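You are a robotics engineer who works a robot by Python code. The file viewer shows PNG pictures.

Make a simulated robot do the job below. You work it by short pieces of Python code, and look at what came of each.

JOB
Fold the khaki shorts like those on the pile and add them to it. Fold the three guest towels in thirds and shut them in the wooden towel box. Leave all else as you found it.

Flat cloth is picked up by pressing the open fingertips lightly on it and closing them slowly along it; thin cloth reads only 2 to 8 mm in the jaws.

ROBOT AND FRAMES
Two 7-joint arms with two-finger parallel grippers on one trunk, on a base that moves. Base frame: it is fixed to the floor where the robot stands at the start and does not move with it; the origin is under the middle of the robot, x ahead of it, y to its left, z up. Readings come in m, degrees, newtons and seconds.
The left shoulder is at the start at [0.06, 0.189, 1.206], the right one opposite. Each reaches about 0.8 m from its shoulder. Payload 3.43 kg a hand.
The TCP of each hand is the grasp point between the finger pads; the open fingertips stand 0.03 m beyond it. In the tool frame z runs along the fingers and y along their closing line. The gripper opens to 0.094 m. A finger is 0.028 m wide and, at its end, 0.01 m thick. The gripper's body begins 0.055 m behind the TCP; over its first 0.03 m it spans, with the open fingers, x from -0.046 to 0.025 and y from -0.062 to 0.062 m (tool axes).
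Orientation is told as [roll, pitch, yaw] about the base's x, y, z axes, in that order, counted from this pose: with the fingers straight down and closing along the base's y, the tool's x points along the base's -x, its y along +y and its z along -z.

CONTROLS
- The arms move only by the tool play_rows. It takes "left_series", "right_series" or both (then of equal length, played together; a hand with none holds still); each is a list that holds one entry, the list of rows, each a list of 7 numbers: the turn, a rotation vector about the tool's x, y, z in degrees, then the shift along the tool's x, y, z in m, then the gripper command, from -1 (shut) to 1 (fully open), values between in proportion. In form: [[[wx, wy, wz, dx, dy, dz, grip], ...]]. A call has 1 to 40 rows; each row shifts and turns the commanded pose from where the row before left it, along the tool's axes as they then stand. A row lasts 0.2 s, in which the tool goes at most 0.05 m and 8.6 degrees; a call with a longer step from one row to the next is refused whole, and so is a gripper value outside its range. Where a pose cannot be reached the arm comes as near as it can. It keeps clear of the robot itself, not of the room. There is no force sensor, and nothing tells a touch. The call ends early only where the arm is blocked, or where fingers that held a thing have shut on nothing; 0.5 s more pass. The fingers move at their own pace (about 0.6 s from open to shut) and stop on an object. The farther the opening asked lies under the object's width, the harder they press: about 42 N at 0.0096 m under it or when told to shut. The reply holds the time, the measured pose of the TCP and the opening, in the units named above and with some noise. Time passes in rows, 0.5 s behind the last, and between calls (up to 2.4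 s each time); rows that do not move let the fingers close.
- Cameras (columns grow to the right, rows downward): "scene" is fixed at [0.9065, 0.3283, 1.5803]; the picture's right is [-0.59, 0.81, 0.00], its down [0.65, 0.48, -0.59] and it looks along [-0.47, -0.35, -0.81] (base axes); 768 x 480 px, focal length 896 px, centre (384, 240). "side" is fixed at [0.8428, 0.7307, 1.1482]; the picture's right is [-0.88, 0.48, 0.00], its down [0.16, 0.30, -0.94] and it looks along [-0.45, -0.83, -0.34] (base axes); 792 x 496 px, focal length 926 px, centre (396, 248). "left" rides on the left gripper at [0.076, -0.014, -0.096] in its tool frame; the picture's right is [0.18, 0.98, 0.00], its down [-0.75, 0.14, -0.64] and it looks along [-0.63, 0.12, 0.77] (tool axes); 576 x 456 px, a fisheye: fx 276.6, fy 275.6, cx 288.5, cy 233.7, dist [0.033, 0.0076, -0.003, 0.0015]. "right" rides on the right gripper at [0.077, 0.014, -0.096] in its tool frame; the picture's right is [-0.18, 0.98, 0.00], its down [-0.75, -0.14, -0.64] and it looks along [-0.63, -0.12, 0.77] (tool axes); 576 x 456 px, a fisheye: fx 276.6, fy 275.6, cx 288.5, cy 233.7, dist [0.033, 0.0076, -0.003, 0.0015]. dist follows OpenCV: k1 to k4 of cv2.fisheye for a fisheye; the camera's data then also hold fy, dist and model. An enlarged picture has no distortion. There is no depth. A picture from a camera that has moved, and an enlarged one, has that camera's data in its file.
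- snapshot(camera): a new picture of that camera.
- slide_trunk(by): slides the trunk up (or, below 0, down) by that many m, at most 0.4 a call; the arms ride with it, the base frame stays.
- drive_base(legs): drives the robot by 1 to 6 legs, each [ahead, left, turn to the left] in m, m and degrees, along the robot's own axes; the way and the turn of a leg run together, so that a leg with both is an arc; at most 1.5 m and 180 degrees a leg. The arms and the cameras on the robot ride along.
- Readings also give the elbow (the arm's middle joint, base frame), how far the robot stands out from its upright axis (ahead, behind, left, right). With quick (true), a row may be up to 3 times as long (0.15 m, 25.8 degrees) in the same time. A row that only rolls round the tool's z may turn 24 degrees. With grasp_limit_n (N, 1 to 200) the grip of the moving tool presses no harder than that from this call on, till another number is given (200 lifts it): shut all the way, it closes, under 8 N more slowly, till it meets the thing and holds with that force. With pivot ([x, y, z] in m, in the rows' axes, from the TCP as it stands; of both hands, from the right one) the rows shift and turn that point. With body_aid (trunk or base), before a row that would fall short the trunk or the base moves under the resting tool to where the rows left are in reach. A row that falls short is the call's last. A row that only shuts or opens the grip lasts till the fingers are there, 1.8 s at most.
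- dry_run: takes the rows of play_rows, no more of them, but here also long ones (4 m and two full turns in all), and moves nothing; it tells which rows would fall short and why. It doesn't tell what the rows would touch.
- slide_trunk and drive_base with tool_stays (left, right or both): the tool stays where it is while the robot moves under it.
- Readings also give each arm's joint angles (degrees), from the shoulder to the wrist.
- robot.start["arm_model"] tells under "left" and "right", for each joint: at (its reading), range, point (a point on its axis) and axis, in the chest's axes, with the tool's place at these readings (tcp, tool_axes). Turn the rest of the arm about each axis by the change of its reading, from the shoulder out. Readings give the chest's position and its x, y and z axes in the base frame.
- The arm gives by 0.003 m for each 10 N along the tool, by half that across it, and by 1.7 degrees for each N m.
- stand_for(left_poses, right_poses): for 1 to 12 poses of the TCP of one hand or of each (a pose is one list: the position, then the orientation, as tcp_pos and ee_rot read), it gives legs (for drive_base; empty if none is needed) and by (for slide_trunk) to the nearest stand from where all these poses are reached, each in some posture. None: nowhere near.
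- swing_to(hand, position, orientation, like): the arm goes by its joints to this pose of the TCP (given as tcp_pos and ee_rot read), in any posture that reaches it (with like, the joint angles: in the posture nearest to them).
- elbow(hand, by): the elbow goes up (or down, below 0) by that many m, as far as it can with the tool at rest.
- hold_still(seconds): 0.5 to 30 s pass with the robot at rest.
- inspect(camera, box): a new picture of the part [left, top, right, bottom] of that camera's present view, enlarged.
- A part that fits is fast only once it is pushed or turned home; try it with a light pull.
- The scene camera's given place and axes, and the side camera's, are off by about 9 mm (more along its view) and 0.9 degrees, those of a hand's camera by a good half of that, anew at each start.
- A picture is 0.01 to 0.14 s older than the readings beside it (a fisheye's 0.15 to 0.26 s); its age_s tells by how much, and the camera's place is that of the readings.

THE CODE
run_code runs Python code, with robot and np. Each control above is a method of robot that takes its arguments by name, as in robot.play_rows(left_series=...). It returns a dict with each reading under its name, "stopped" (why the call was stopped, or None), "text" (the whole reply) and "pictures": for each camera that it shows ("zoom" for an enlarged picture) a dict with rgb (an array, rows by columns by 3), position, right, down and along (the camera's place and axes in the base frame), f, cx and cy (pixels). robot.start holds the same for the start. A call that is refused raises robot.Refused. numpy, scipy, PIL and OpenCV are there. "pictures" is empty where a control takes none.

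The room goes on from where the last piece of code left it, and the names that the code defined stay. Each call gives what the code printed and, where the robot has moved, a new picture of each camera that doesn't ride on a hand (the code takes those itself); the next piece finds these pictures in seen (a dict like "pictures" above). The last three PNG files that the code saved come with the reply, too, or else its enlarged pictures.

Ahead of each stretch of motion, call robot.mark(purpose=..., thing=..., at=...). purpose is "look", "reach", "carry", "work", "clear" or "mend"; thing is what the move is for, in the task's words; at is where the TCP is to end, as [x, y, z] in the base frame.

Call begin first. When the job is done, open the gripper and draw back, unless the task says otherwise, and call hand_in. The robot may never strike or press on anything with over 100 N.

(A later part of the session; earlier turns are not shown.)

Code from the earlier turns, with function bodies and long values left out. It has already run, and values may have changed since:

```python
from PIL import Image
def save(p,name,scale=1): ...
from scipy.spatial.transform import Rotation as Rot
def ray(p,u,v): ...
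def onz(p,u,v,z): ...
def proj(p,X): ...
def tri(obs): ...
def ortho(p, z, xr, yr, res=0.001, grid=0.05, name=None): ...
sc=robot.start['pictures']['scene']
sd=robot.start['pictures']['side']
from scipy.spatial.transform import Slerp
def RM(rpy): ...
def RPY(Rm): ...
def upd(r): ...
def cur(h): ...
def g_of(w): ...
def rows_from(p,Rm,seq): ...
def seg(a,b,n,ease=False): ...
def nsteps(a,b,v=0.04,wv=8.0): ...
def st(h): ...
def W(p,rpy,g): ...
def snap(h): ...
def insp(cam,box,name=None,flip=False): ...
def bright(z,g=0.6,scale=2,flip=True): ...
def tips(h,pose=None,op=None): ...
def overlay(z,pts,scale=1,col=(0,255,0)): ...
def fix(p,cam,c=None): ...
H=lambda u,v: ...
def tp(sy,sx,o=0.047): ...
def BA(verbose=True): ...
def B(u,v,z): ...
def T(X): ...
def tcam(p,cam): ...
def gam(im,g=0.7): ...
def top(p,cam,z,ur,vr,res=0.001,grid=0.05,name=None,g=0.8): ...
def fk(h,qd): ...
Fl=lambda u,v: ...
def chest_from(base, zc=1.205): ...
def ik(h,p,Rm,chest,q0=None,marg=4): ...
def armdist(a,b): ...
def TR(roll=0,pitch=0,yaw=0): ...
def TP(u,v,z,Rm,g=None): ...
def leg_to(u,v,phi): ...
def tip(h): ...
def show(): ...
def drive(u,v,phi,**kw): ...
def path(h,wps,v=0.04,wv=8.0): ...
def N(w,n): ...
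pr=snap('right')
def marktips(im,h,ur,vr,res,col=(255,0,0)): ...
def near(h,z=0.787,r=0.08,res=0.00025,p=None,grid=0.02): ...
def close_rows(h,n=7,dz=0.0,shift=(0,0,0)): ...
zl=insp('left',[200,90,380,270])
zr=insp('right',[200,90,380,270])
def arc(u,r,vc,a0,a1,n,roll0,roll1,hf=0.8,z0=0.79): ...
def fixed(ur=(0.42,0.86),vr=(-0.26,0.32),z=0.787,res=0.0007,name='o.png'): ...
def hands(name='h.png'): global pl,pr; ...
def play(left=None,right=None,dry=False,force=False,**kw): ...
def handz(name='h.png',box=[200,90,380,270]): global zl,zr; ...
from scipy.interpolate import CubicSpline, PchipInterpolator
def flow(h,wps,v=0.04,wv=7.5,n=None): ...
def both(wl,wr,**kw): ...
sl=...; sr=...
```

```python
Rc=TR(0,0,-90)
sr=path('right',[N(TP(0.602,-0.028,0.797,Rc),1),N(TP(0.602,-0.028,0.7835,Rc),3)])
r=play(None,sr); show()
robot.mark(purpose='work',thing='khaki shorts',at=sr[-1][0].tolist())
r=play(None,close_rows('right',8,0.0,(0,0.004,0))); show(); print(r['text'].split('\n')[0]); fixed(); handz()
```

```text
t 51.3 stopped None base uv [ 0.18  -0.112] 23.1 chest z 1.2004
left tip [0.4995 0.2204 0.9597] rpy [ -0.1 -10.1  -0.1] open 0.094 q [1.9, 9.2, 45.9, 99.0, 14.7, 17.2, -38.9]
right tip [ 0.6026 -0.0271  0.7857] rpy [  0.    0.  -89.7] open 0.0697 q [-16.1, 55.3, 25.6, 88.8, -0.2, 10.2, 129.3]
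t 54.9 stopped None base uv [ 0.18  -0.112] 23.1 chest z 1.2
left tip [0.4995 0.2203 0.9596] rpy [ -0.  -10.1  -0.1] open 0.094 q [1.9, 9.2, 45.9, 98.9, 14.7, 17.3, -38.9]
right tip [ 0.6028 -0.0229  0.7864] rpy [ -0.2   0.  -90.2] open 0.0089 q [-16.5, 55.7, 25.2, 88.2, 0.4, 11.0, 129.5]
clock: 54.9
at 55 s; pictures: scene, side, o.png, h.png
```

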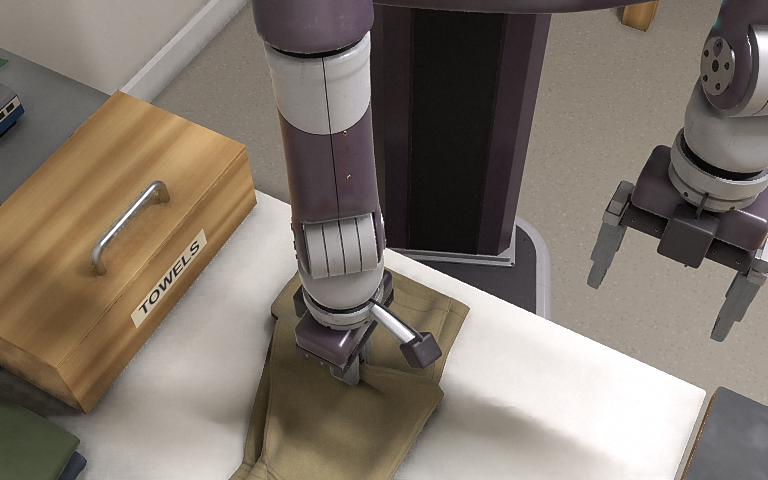

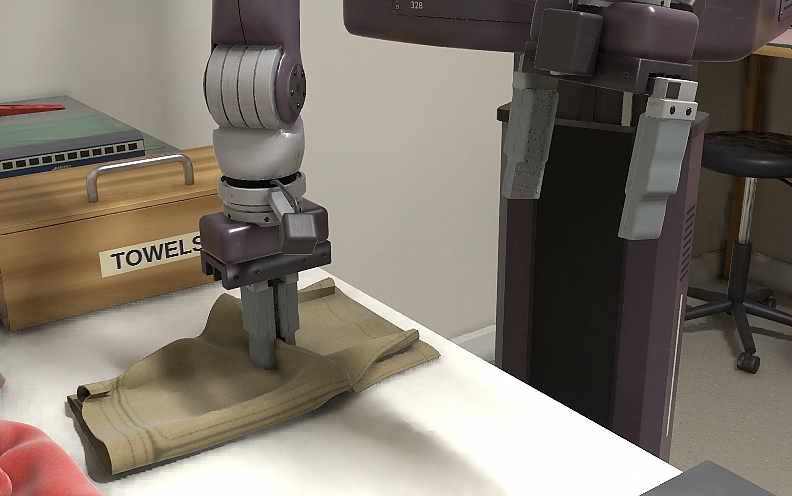

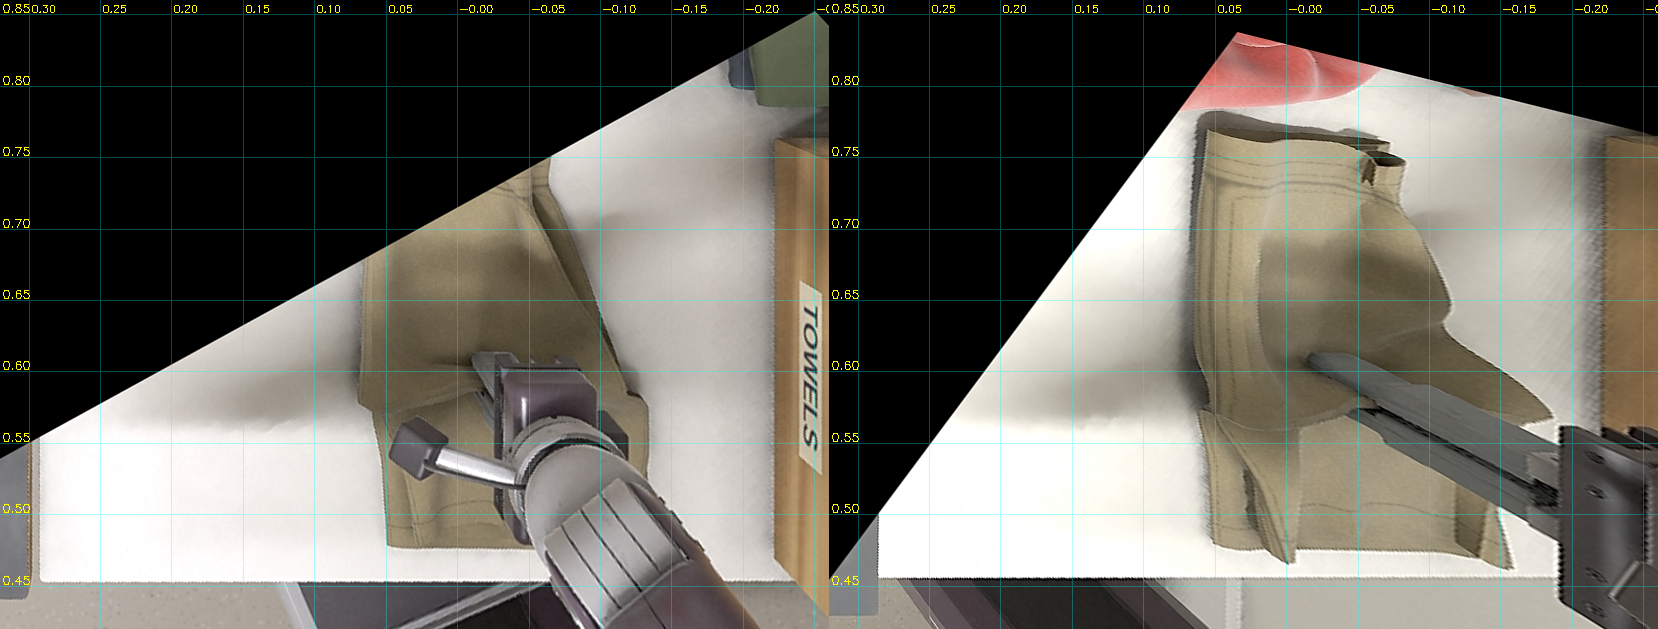

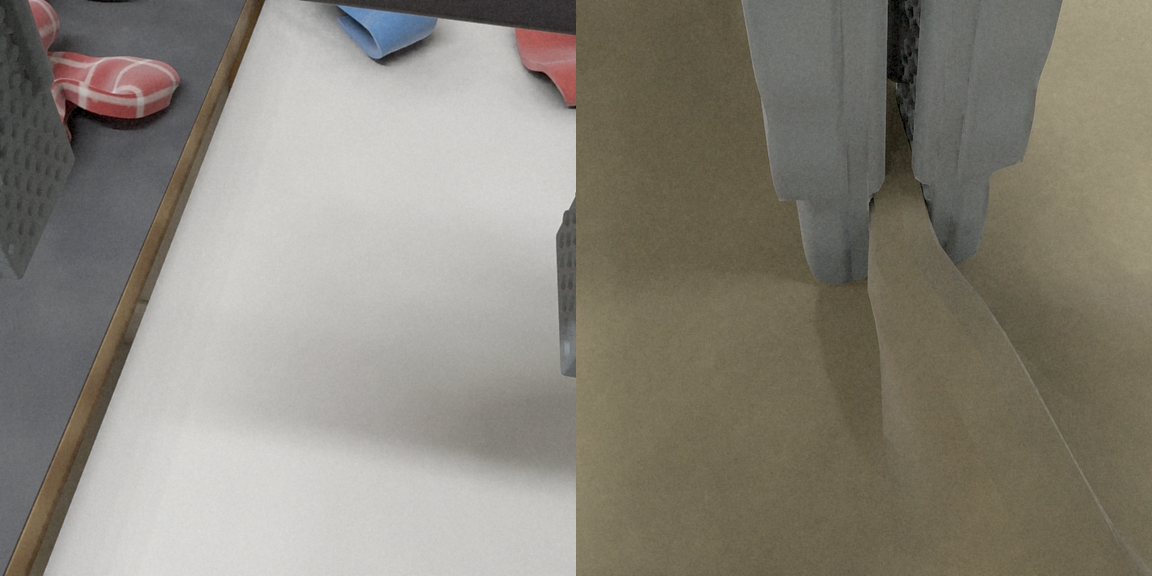

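```python
sr=path('right',[N(TP(0.602,-0.024,0.80,Rc),1),N(TP(0.602,-0.024,0.88,Rc),4)])
robot.mark(purpose='carry',thing='khaki shorts',at=sr[-1][0].tolist())
r=play(None,sr); show(); hands()
za=insp('side',[60,130,480,480],'za.png')
```

```text
t 56.5 stopped None base uv [ 0.18  -0.112] 23.1 chest z 1.2
left tip [0.5    0.2205 0.9595] rpy [ -0.1 -10.1  -0.1] open 0.094 q [1.9, 9.2, 45.9, 99.0, 14.7, 17.3, -38.9]
right tip [ 0.6021 -0.0231  0.8799] rpy [ -0.2  -0.1 -90.2] open 0.0081 q [-16.6, 40.1, 23.4, 98.3, 0.3, 18.3, 129.7]
at 57 s; pictures: scene, side, h.png, za.png
```

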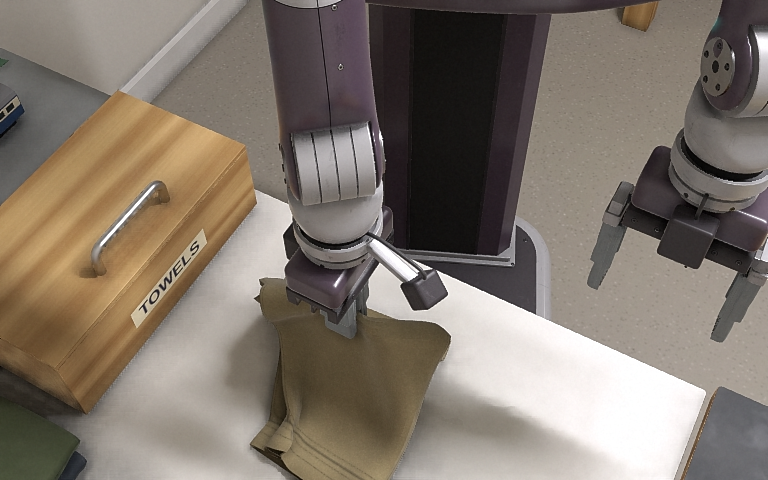

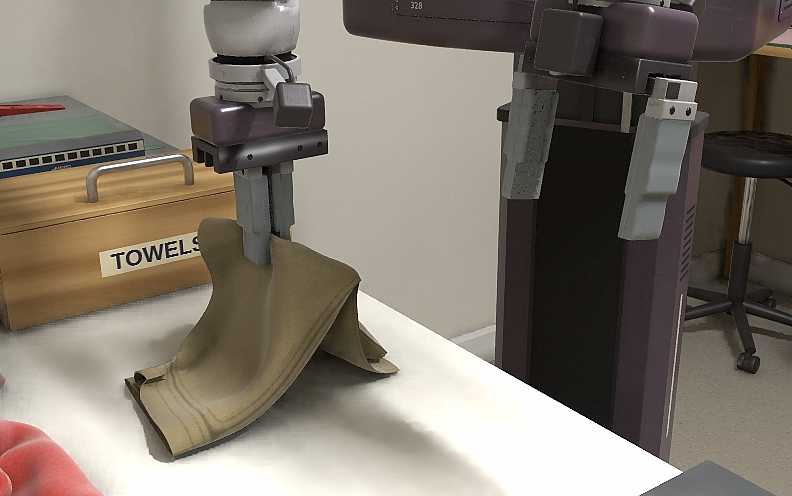

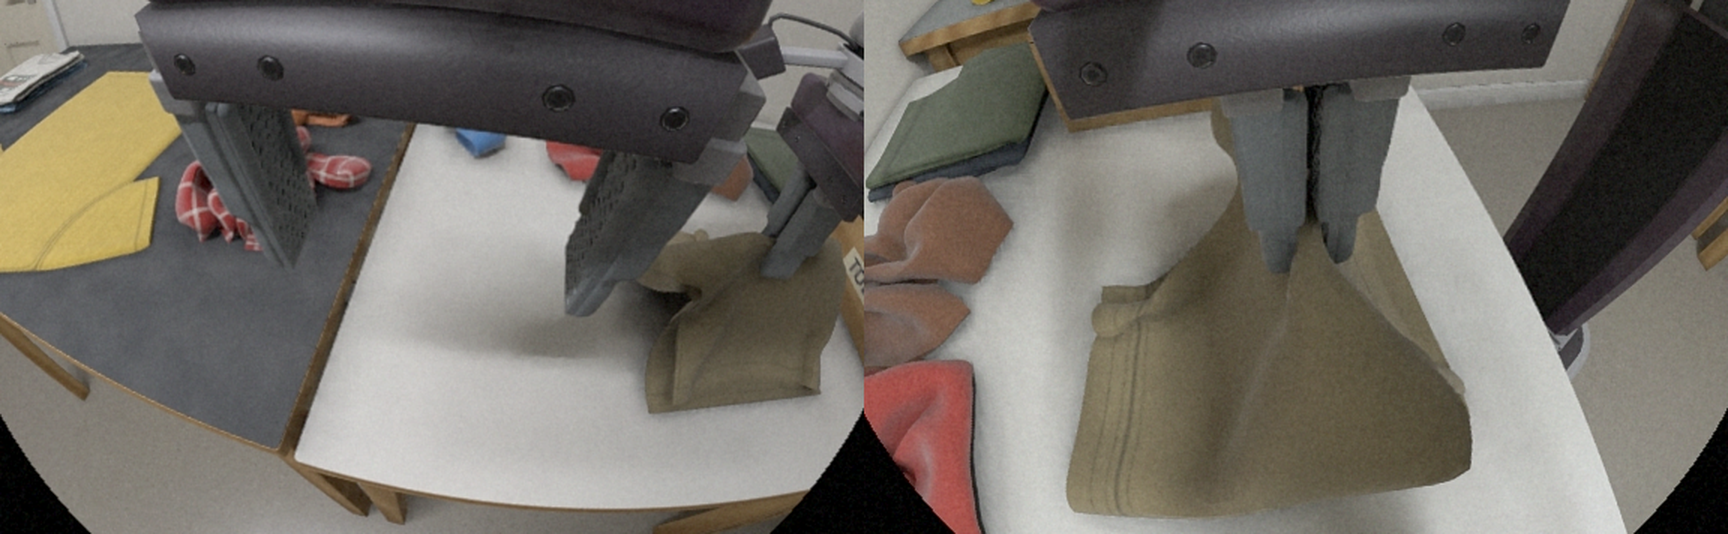

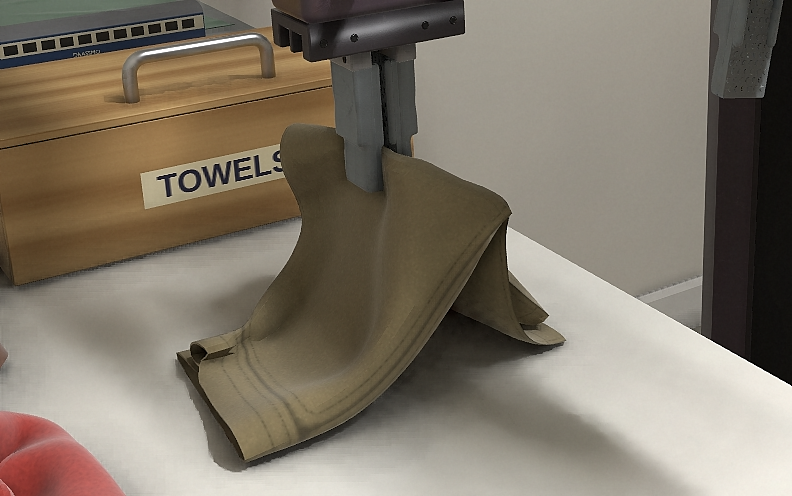

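```python
sr=flow('right',[TP(0.605,-0.02,0.96,TR(0,0,-85)),TP(0.63,0.0,1.05,TR(0,0,-70))],v=0.03)
robot.mark(purpose='carry',thing='khaki shorts',at=B(0.79,-0.155,1.08).tolist())
r=play(None,sr); show()
za=insp('side',[60,0,480,350],'za.png'); hands()
```

```text
t 58.6 stopped None base uv [ 0.18  -0.112] 23.1 chest z 1.2
left tip [0.4998 0.2204 0.9595] rpy [ -0.1 -10.1  -0.1] open 0.094 q [1.9, 9.2, 45.9, 99.0, 14.7, 17.3, -38.9]
right tip [0.6299 0.0015 1.0503] rpy [  0.1   0.  -69.9] open 0.0081 q [-16.8, 25.9, 11.6, 96.2, -0.1, 46.2, 109.9]
at 59 s; pictures: scene, side, za.png, h.png
```

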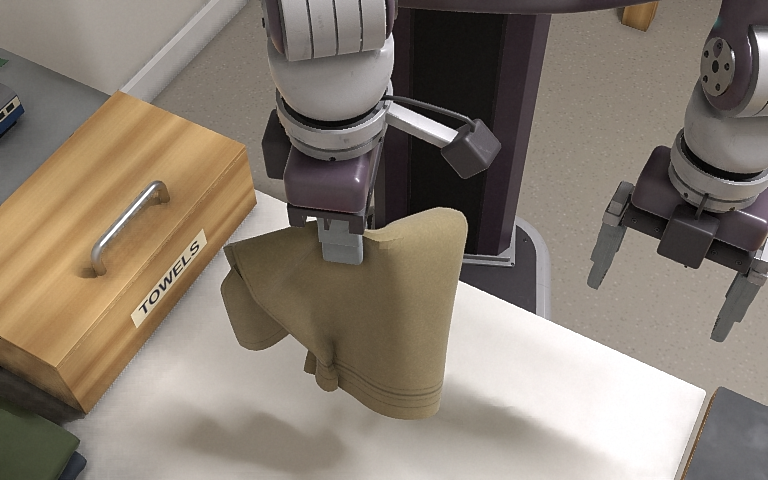

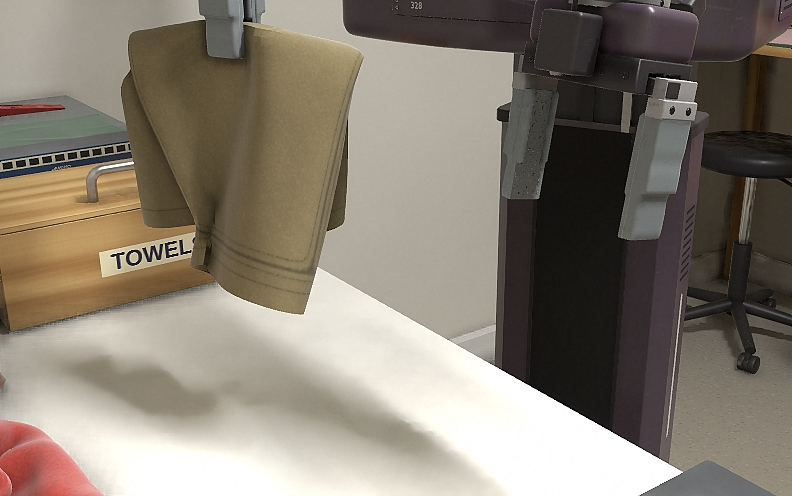

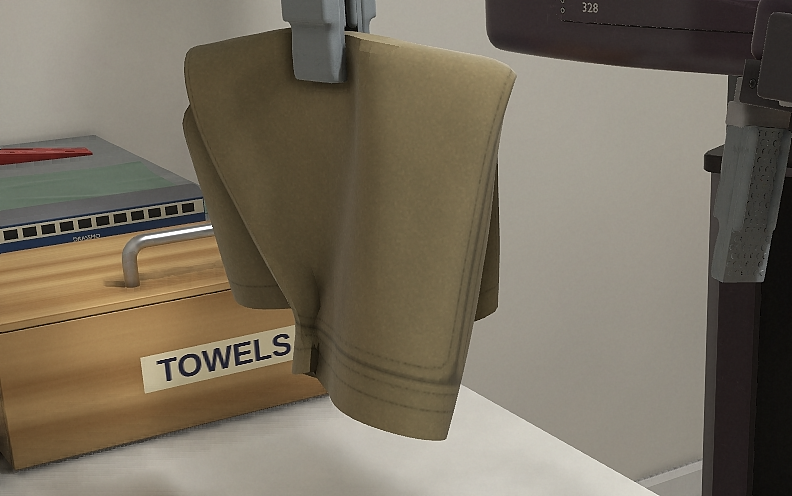

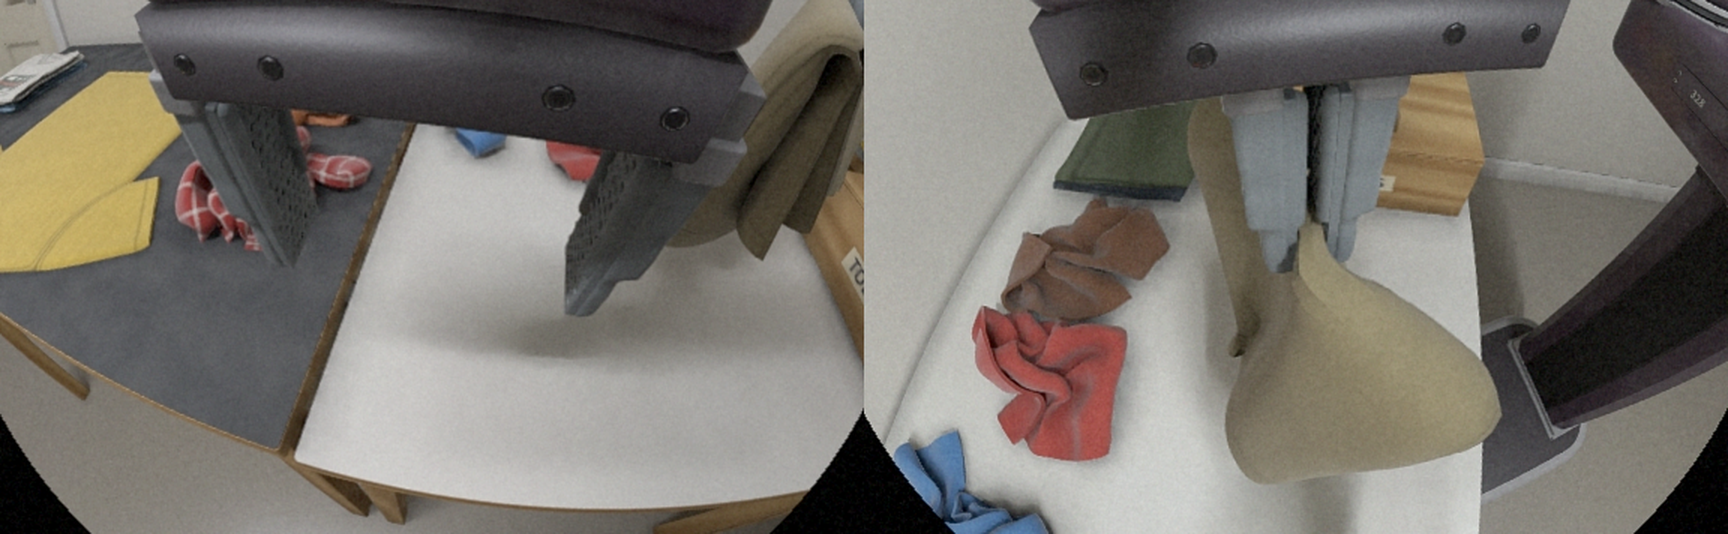

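```python
def cams():
    global sc,sd
    sc=tcam(robot.snapshot(camera='scene')['pictures']['scene'],'scene'); sd=tcam(robot.snapshot(camera='side')['pictures']['side'],'side')
cams()
for nm,a,b in(('crotch',(466,217),(363,54)),('outer',(226,247),(133,34)),('waistC',(437,412),(304,313)),('waistO',(307,368),(191,266))):
    print(nm,tri([(sc,*a),(sd,*b)]))
twR=insp('right',[330,110,520,300]); twRfull=snap('right')
```

```text
crotch (array([0.5626, 0.0666, 1.0526]), [0.0001, 0.0001])
outer (array([ 0.6755, -0.0692,  1.0624]), [0.0001, 0.0001])
waistC (array([0.6364, 0.0901, 0.8824]), [0.0033, 0.0033])
waistO (array([ 0.6624, -0.0272,  0.8894]), [0.0022, 0.0022])
at 62 s; pictures: 112_zoom.png
```

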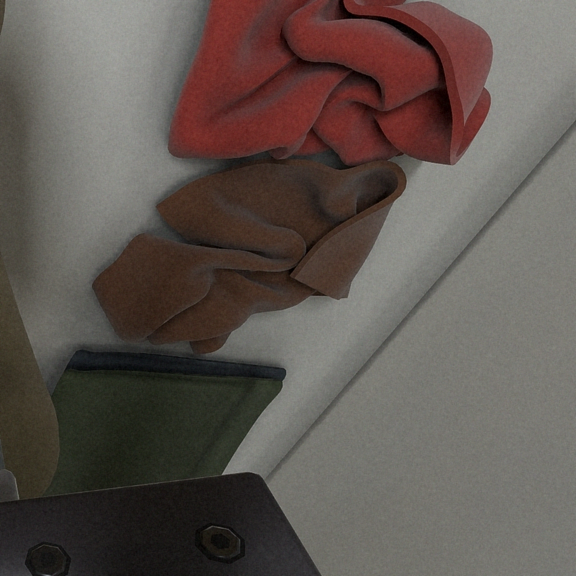

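```python
drive(0.33,-0.07,0); show()
sr=flow('right',[TP(0.88,-0.19,1.04,TR(0,-15,-95)),TP(0.975,-0.275,1.005,TR(0,-25,-95))],v=0.025)
print(play(None,sr,dry=True))
```

```text
t 66.3 stopped None base uv [ 0.335 -0.07 ] -0.2 chest z 1.2002
left tip [0.7607 0.1105 0.9586] rpy [ -0.1 -10.  -23.3] open 0.094 q [1.9, 9.2, 45.8, 98.9, 14.7, 17.3, -38.8]
right tip [ 0.7936 -0.1431  1.0486] rpy [  0.    0.  -93.1] open 0.0081 q [-16.7, 25.9, 11.7, 96.3, -0.1, 46.0, 109.8]
every row is in reach
at 66 s; pictures: scene, side
```

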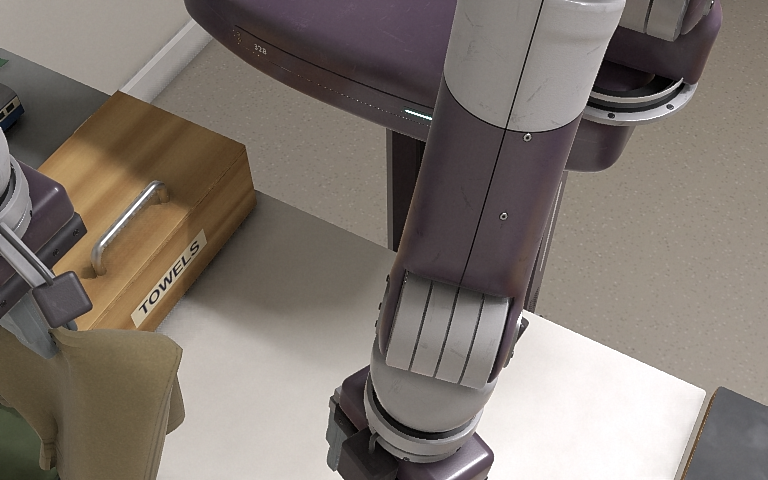

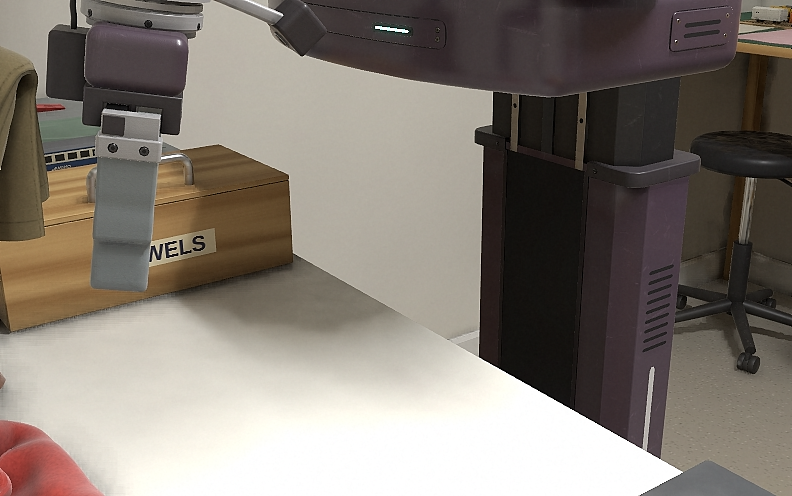

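```python
sr=flow('right',[TP(0.88,-0.19,1.04,TR(0,-12,-95)),TP(0.975,-0.282,1.0,TR(0,-22,-95))],v=0.025)
robot.mark(purpose='carry',thing='khaki shorts',at=sr[-1][0].tolist())
r=play(None,sr); show(); hands()
Image.fromarray(top(pr,'right',0.803,(0.72,1.12),(-0.46,0.0),0.0005)).save('o.png')
```

```text
t 69.7 stopped None base uv [ 0.335 -0.07 ] -0.2 chest z 1.2001
left tip [0.7596 0.1101 0.9595] rpy [  0.  -10.1 -23.3] open 0.094 q [1.9, 9.1, 45.9, 99.1, 14.7, 17.2, -38.9]
right tip [ 0.9741 -0.282   1.0016] rpy [ 22.    1.7 -94.5] open 0.0076 q [2.3, 44.8, 11.1, 75.4, 1.7, 26.5, 91.2]
at 70 s; pictures: scene, side, h.png, o.png
```

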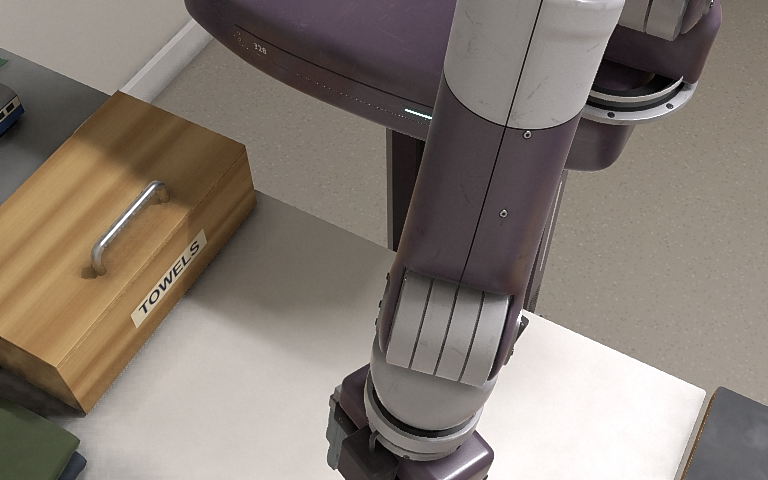

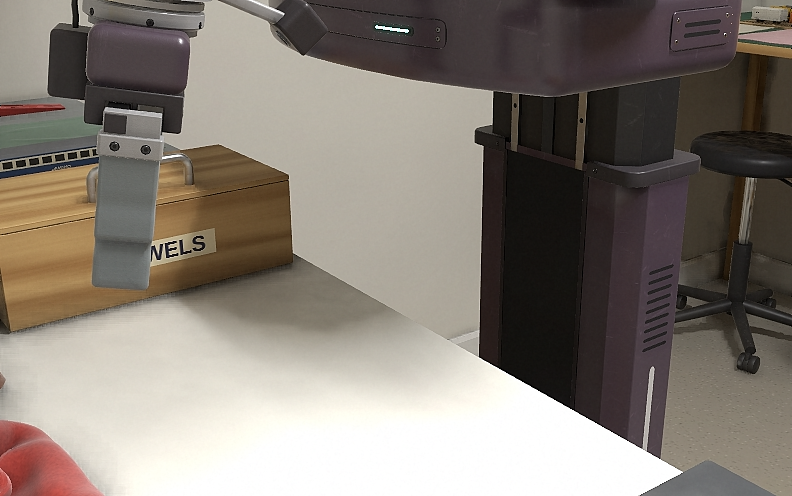

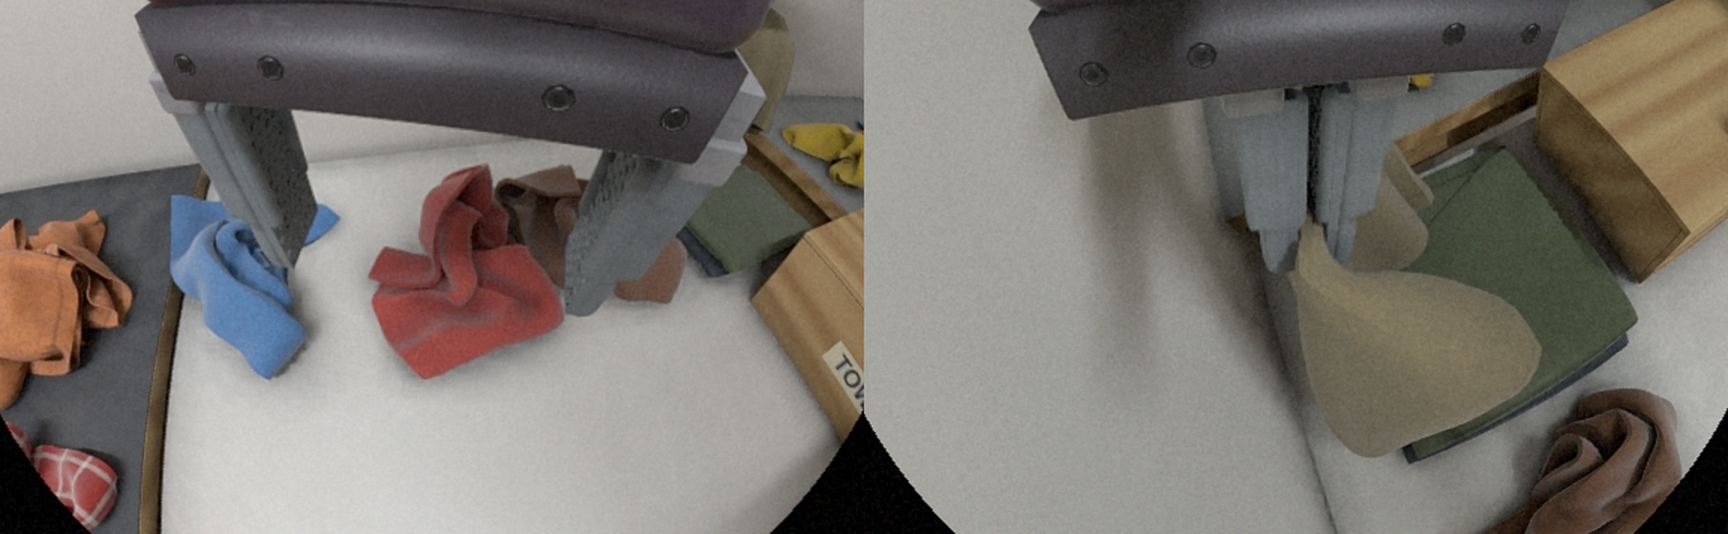

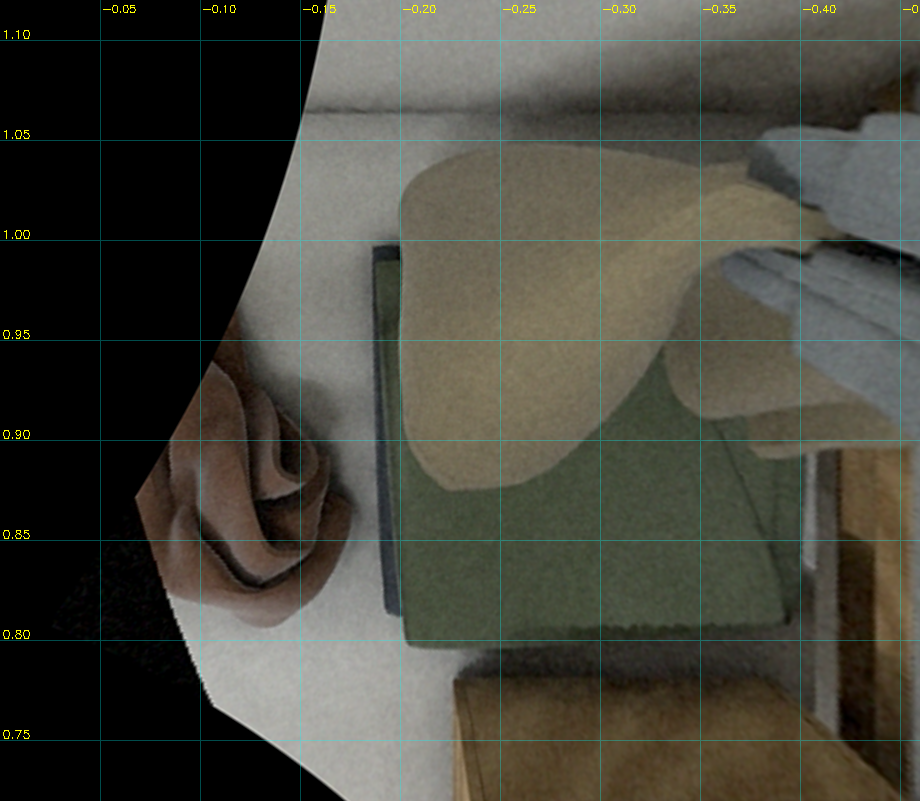

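```python
sr=flow('right',[TP(0.982,-0.291,0.962,TR(0,-30,-97)),TP(0.968,-0.293,0.916,TR(0,-34,-97)),TP(0.915,-0.293,0.875,TR(0,-28,-97))],v=0.015,wv=4)
robot.mark(purpose='carry',thing='khaki shorts',at=TP(0.832,-0.293,0.82,TR(0,-5,-95))[0].tolist())
r=play(None,sr); show(); hands()
z=insp('left',[20,150,140,290]); bright(z,0.7).save('z1.png')
```

```text
t 72.6 stopped None base uv [ 0.335 -0.07 ] -0.2 chest z 1.2001
left tip [0.7594 0.1101 0.9596] rpy [  0.  -10.1 -23.3] open 0.094 q [1.9, 9.1, 45.9, 99.0, 14.7, 17.3, -38.9]
right tip [ 0.9136 -0.2922  0.8769] rpy [ 28.1   3.3 -96.2] open 0.0065 q [4.2, 30.6, 60.4, 58.3, 39.5, 3.2, 53.8]
at 73 s; pictures: scene, side, h.png, z1.png
```

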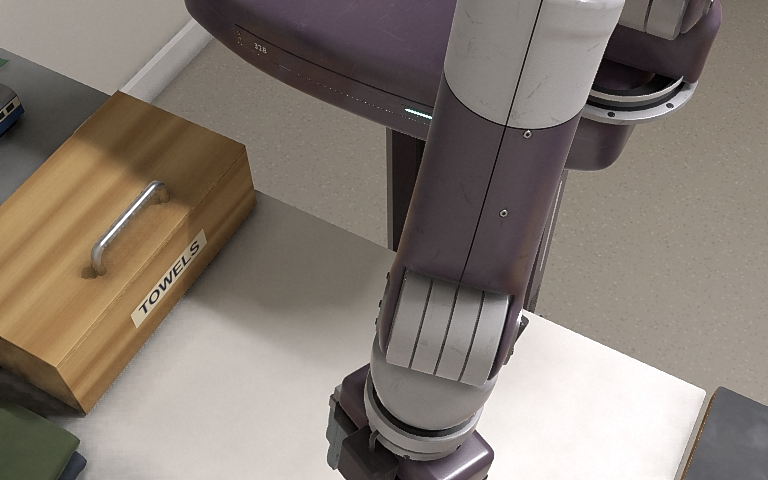

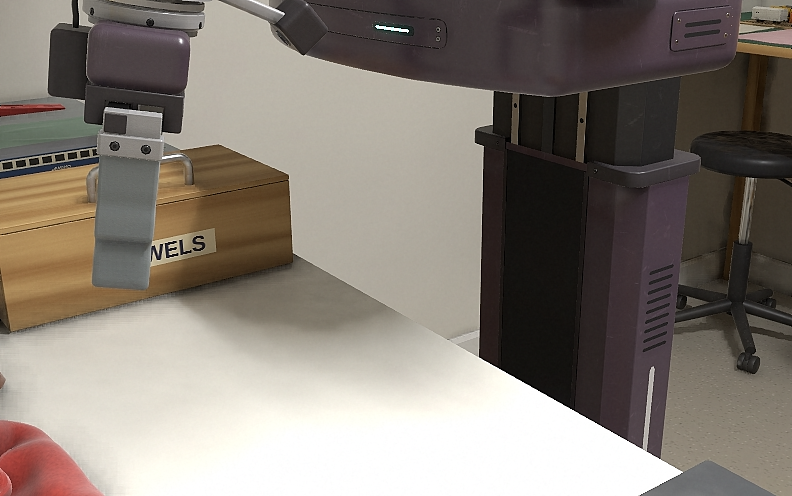

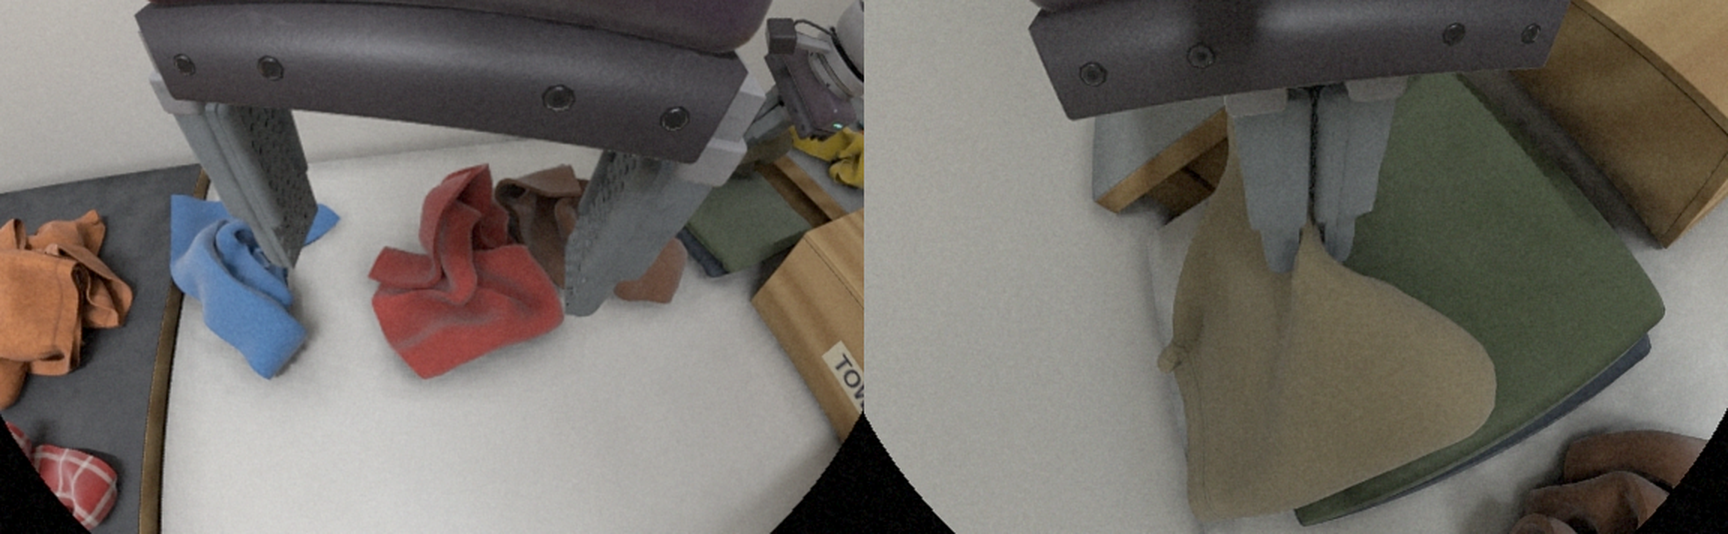

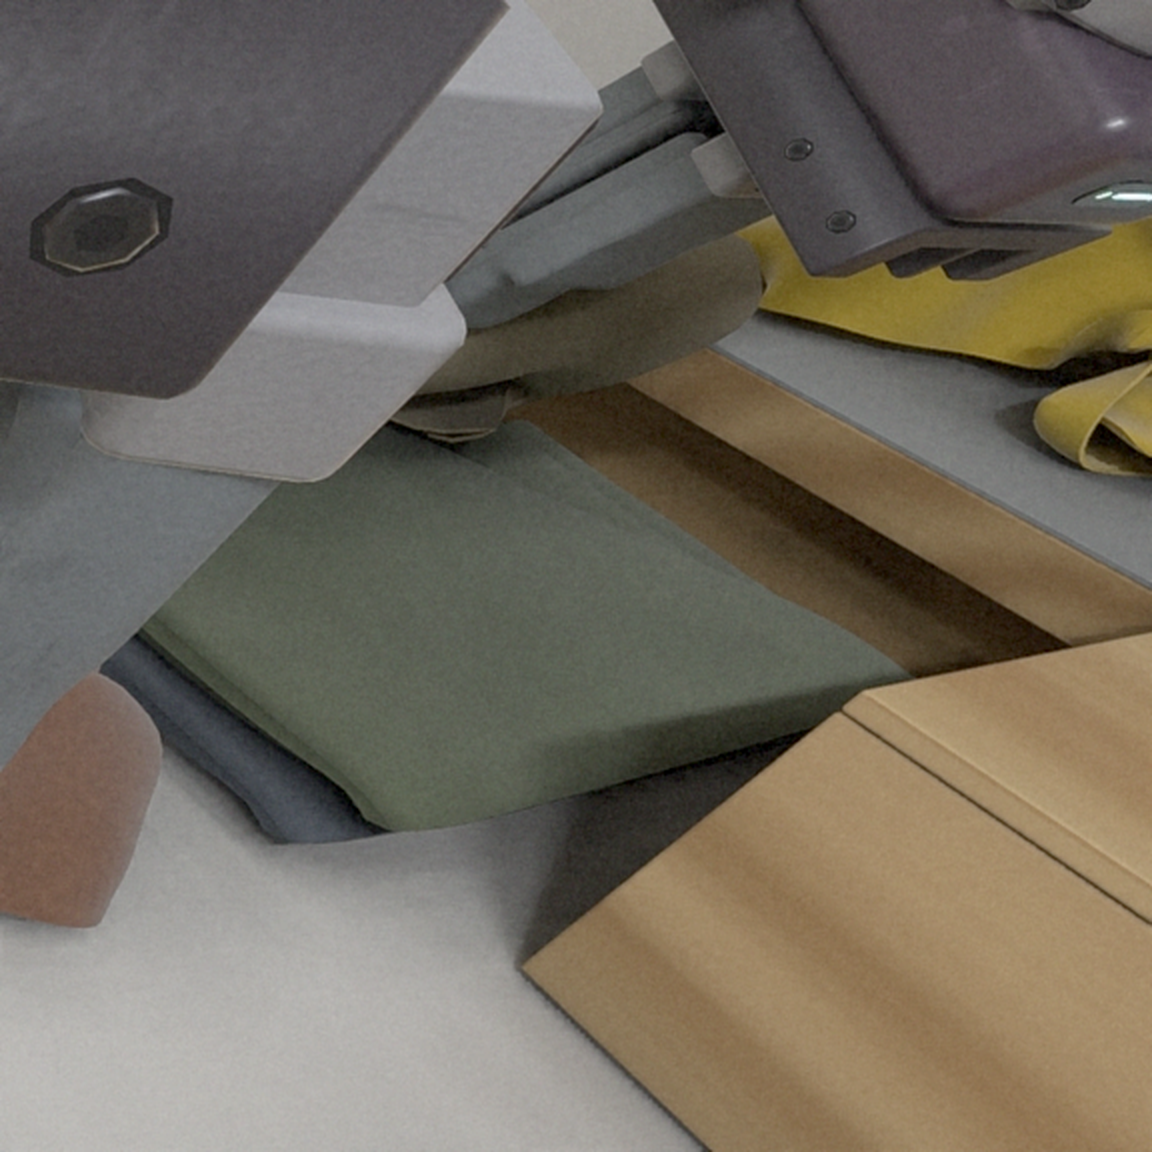

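```python
sr=flow('right',[TP(0.872,-0.292,0.843,TR(0,-18,-96)),TP(0.836,-0.291,0.822,TR(0,-7,-94))],v=0.015,wv=4)
r=play(None,sr); show(); hands()
z=insp('left',[20,150,140,290]); bright(z,0.7).save('z1.png')
Image.fromarray(top(pr,'right',0.812,(0.72,1.12),(-0.46,-0.1),0.0005,g=0.6)).save('o.png')
```

```text
t 74.4 stopped None base uv [ 0.335 -0.07 ] -0.2 chest z 1.2002
left tip [0.7595 0.1103 0.9595] rpy [  0.  -10.1 -23.3] open 0.094 q [1.9, 9.1, 45.9, 99.0, 14.7, 17.2, -38.9]
right tip [ 0.8358 -0.2904  0.8252] rpy [  7.3   0.5 -93.8] open 0.0067 q [4.0, 59.5, 8.8, 94.5, 3.4, 9.8, 86.5]
at 74 s; pictures: scene, side, h.png, z1.png, o.png
```

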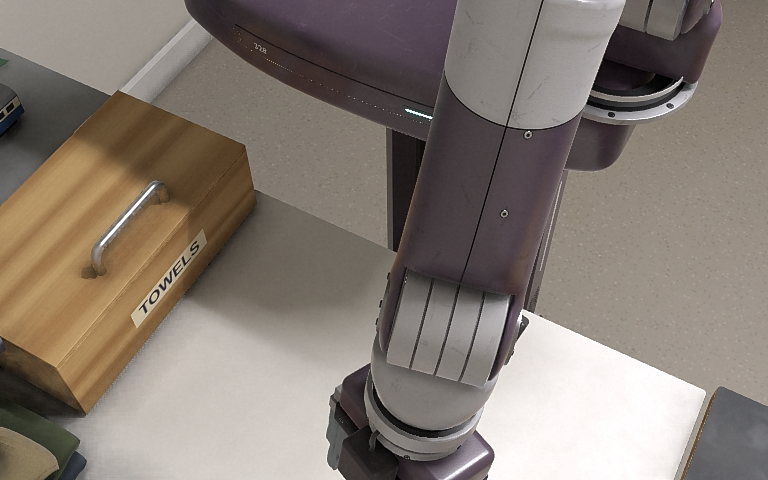

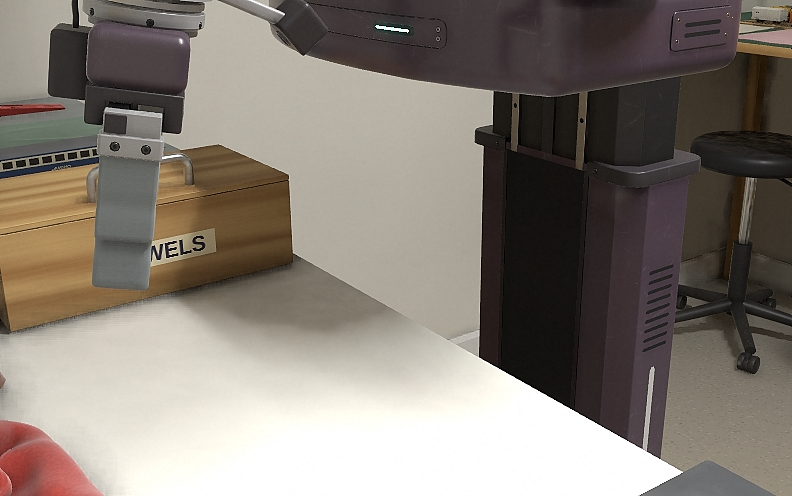

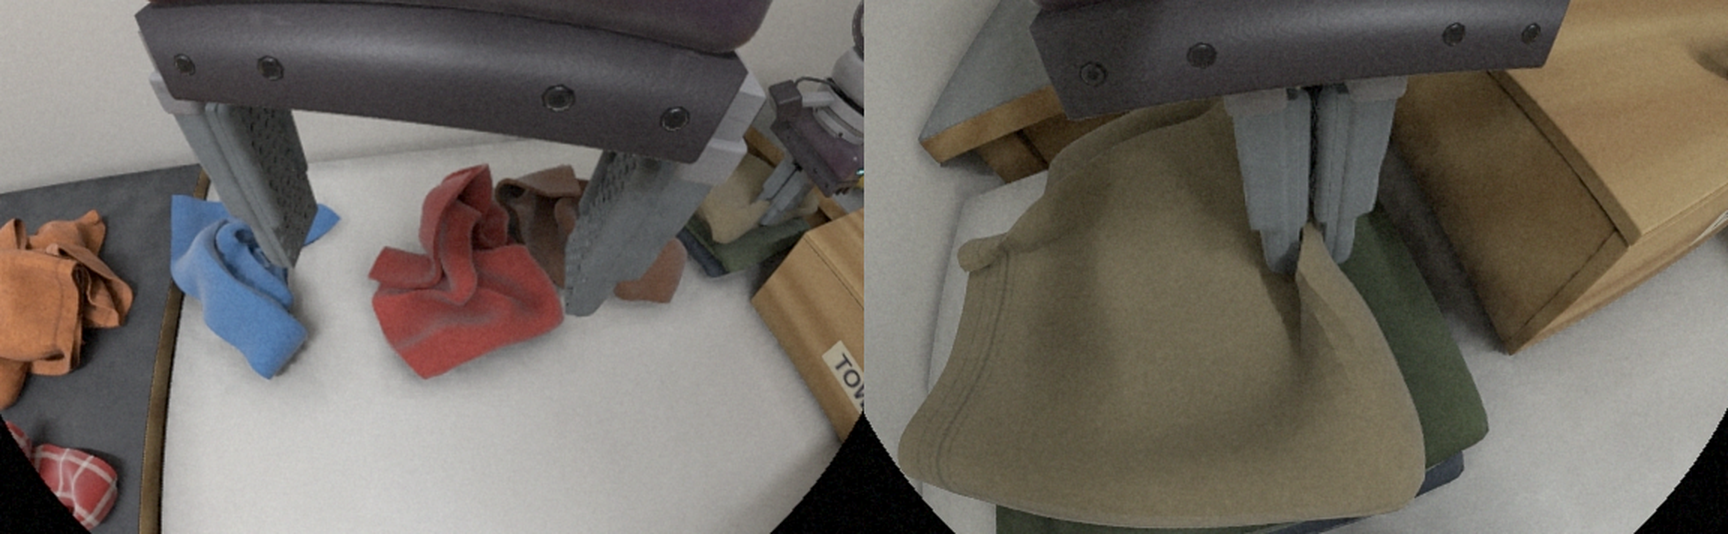

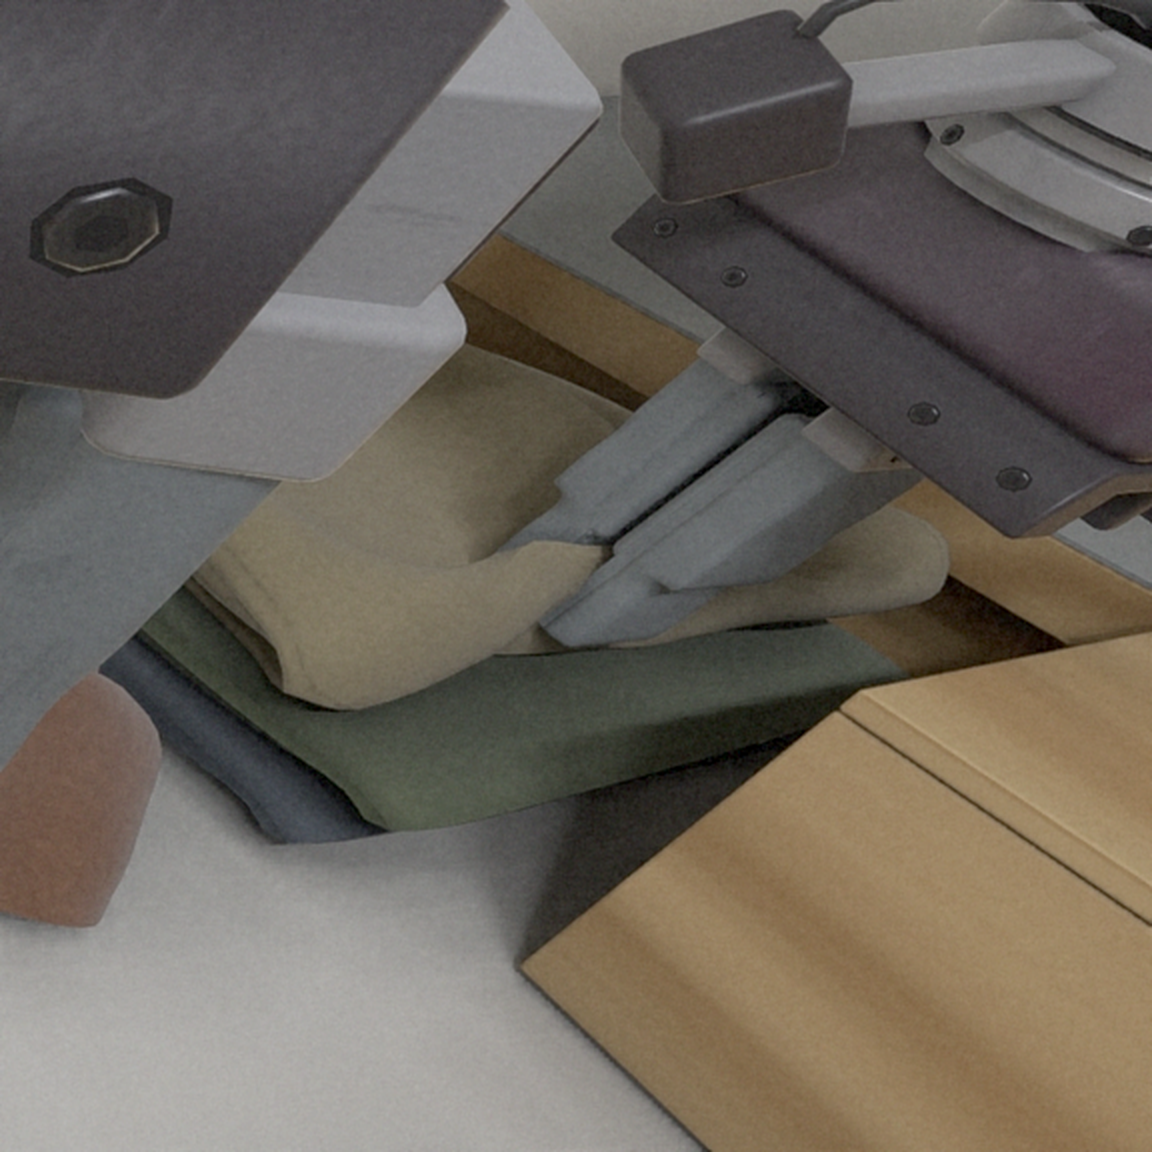

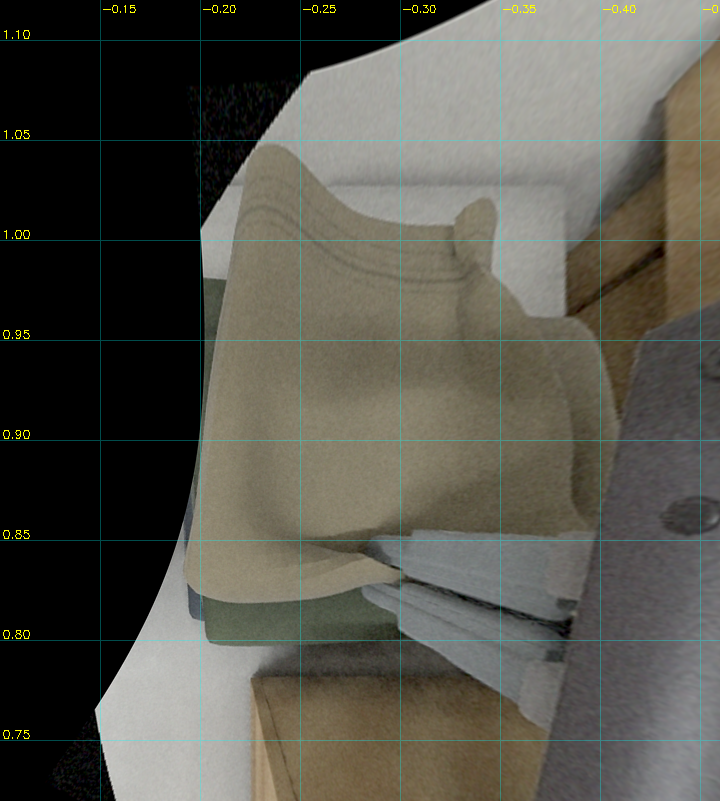

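```python
sr=path('right',[N(TP(0.824,-0.290,0.824,TR(0,-3,-91)),2)])
robot.mark(purpose='carry',thing='khaki shorts',at=sr[-1][0].tolist())
r=play(None,sr)
sr=path('right',[N(TP(0.818,-0.290,0.828,TR(0,-3,-91),g_of(0.04)),3),N(TP(0.815,-0.288,0.85,TR(0,-3,-91)),2),N(TP(0.81,-0.275,0.93,TR(0,-8,-80)),3)])
robot.mark(purpose='clear',thing='khaki shorts',at=sr[-1][0].tolist())
r=play(None,sr); show(); hands()
z=insp('left',[20,150,140,290]); bright(z,0.7).save('z1.png')
Image.fromarray(top(pr,'right',0.815,(0.72,1.12),(-0.46,-0.1),0.0005,g=0.6)).save('o.png')
```

```text
t 77.5 stopped None base uv [ 0.335 -0.07 ] -0.2 chest z 1.2001
left tip [0.7597 0.1102 0.9595] rpy [  0.  -10.1 -23.3] open 0.094 q [1.9, 9.2, 45.9, 98.9, 14.7, 17.3, -38.9]
right tip [ 0.8092 -0.2745  0.9314] rpy [  8.   -1.4 -80.1] open 0.0397 q [1.9, 39.8, 8.7, 108.8, 1.2, 14.5, 76.9]
at 77 s; pictures: scene, side, h.png, z1.png, o.png
```

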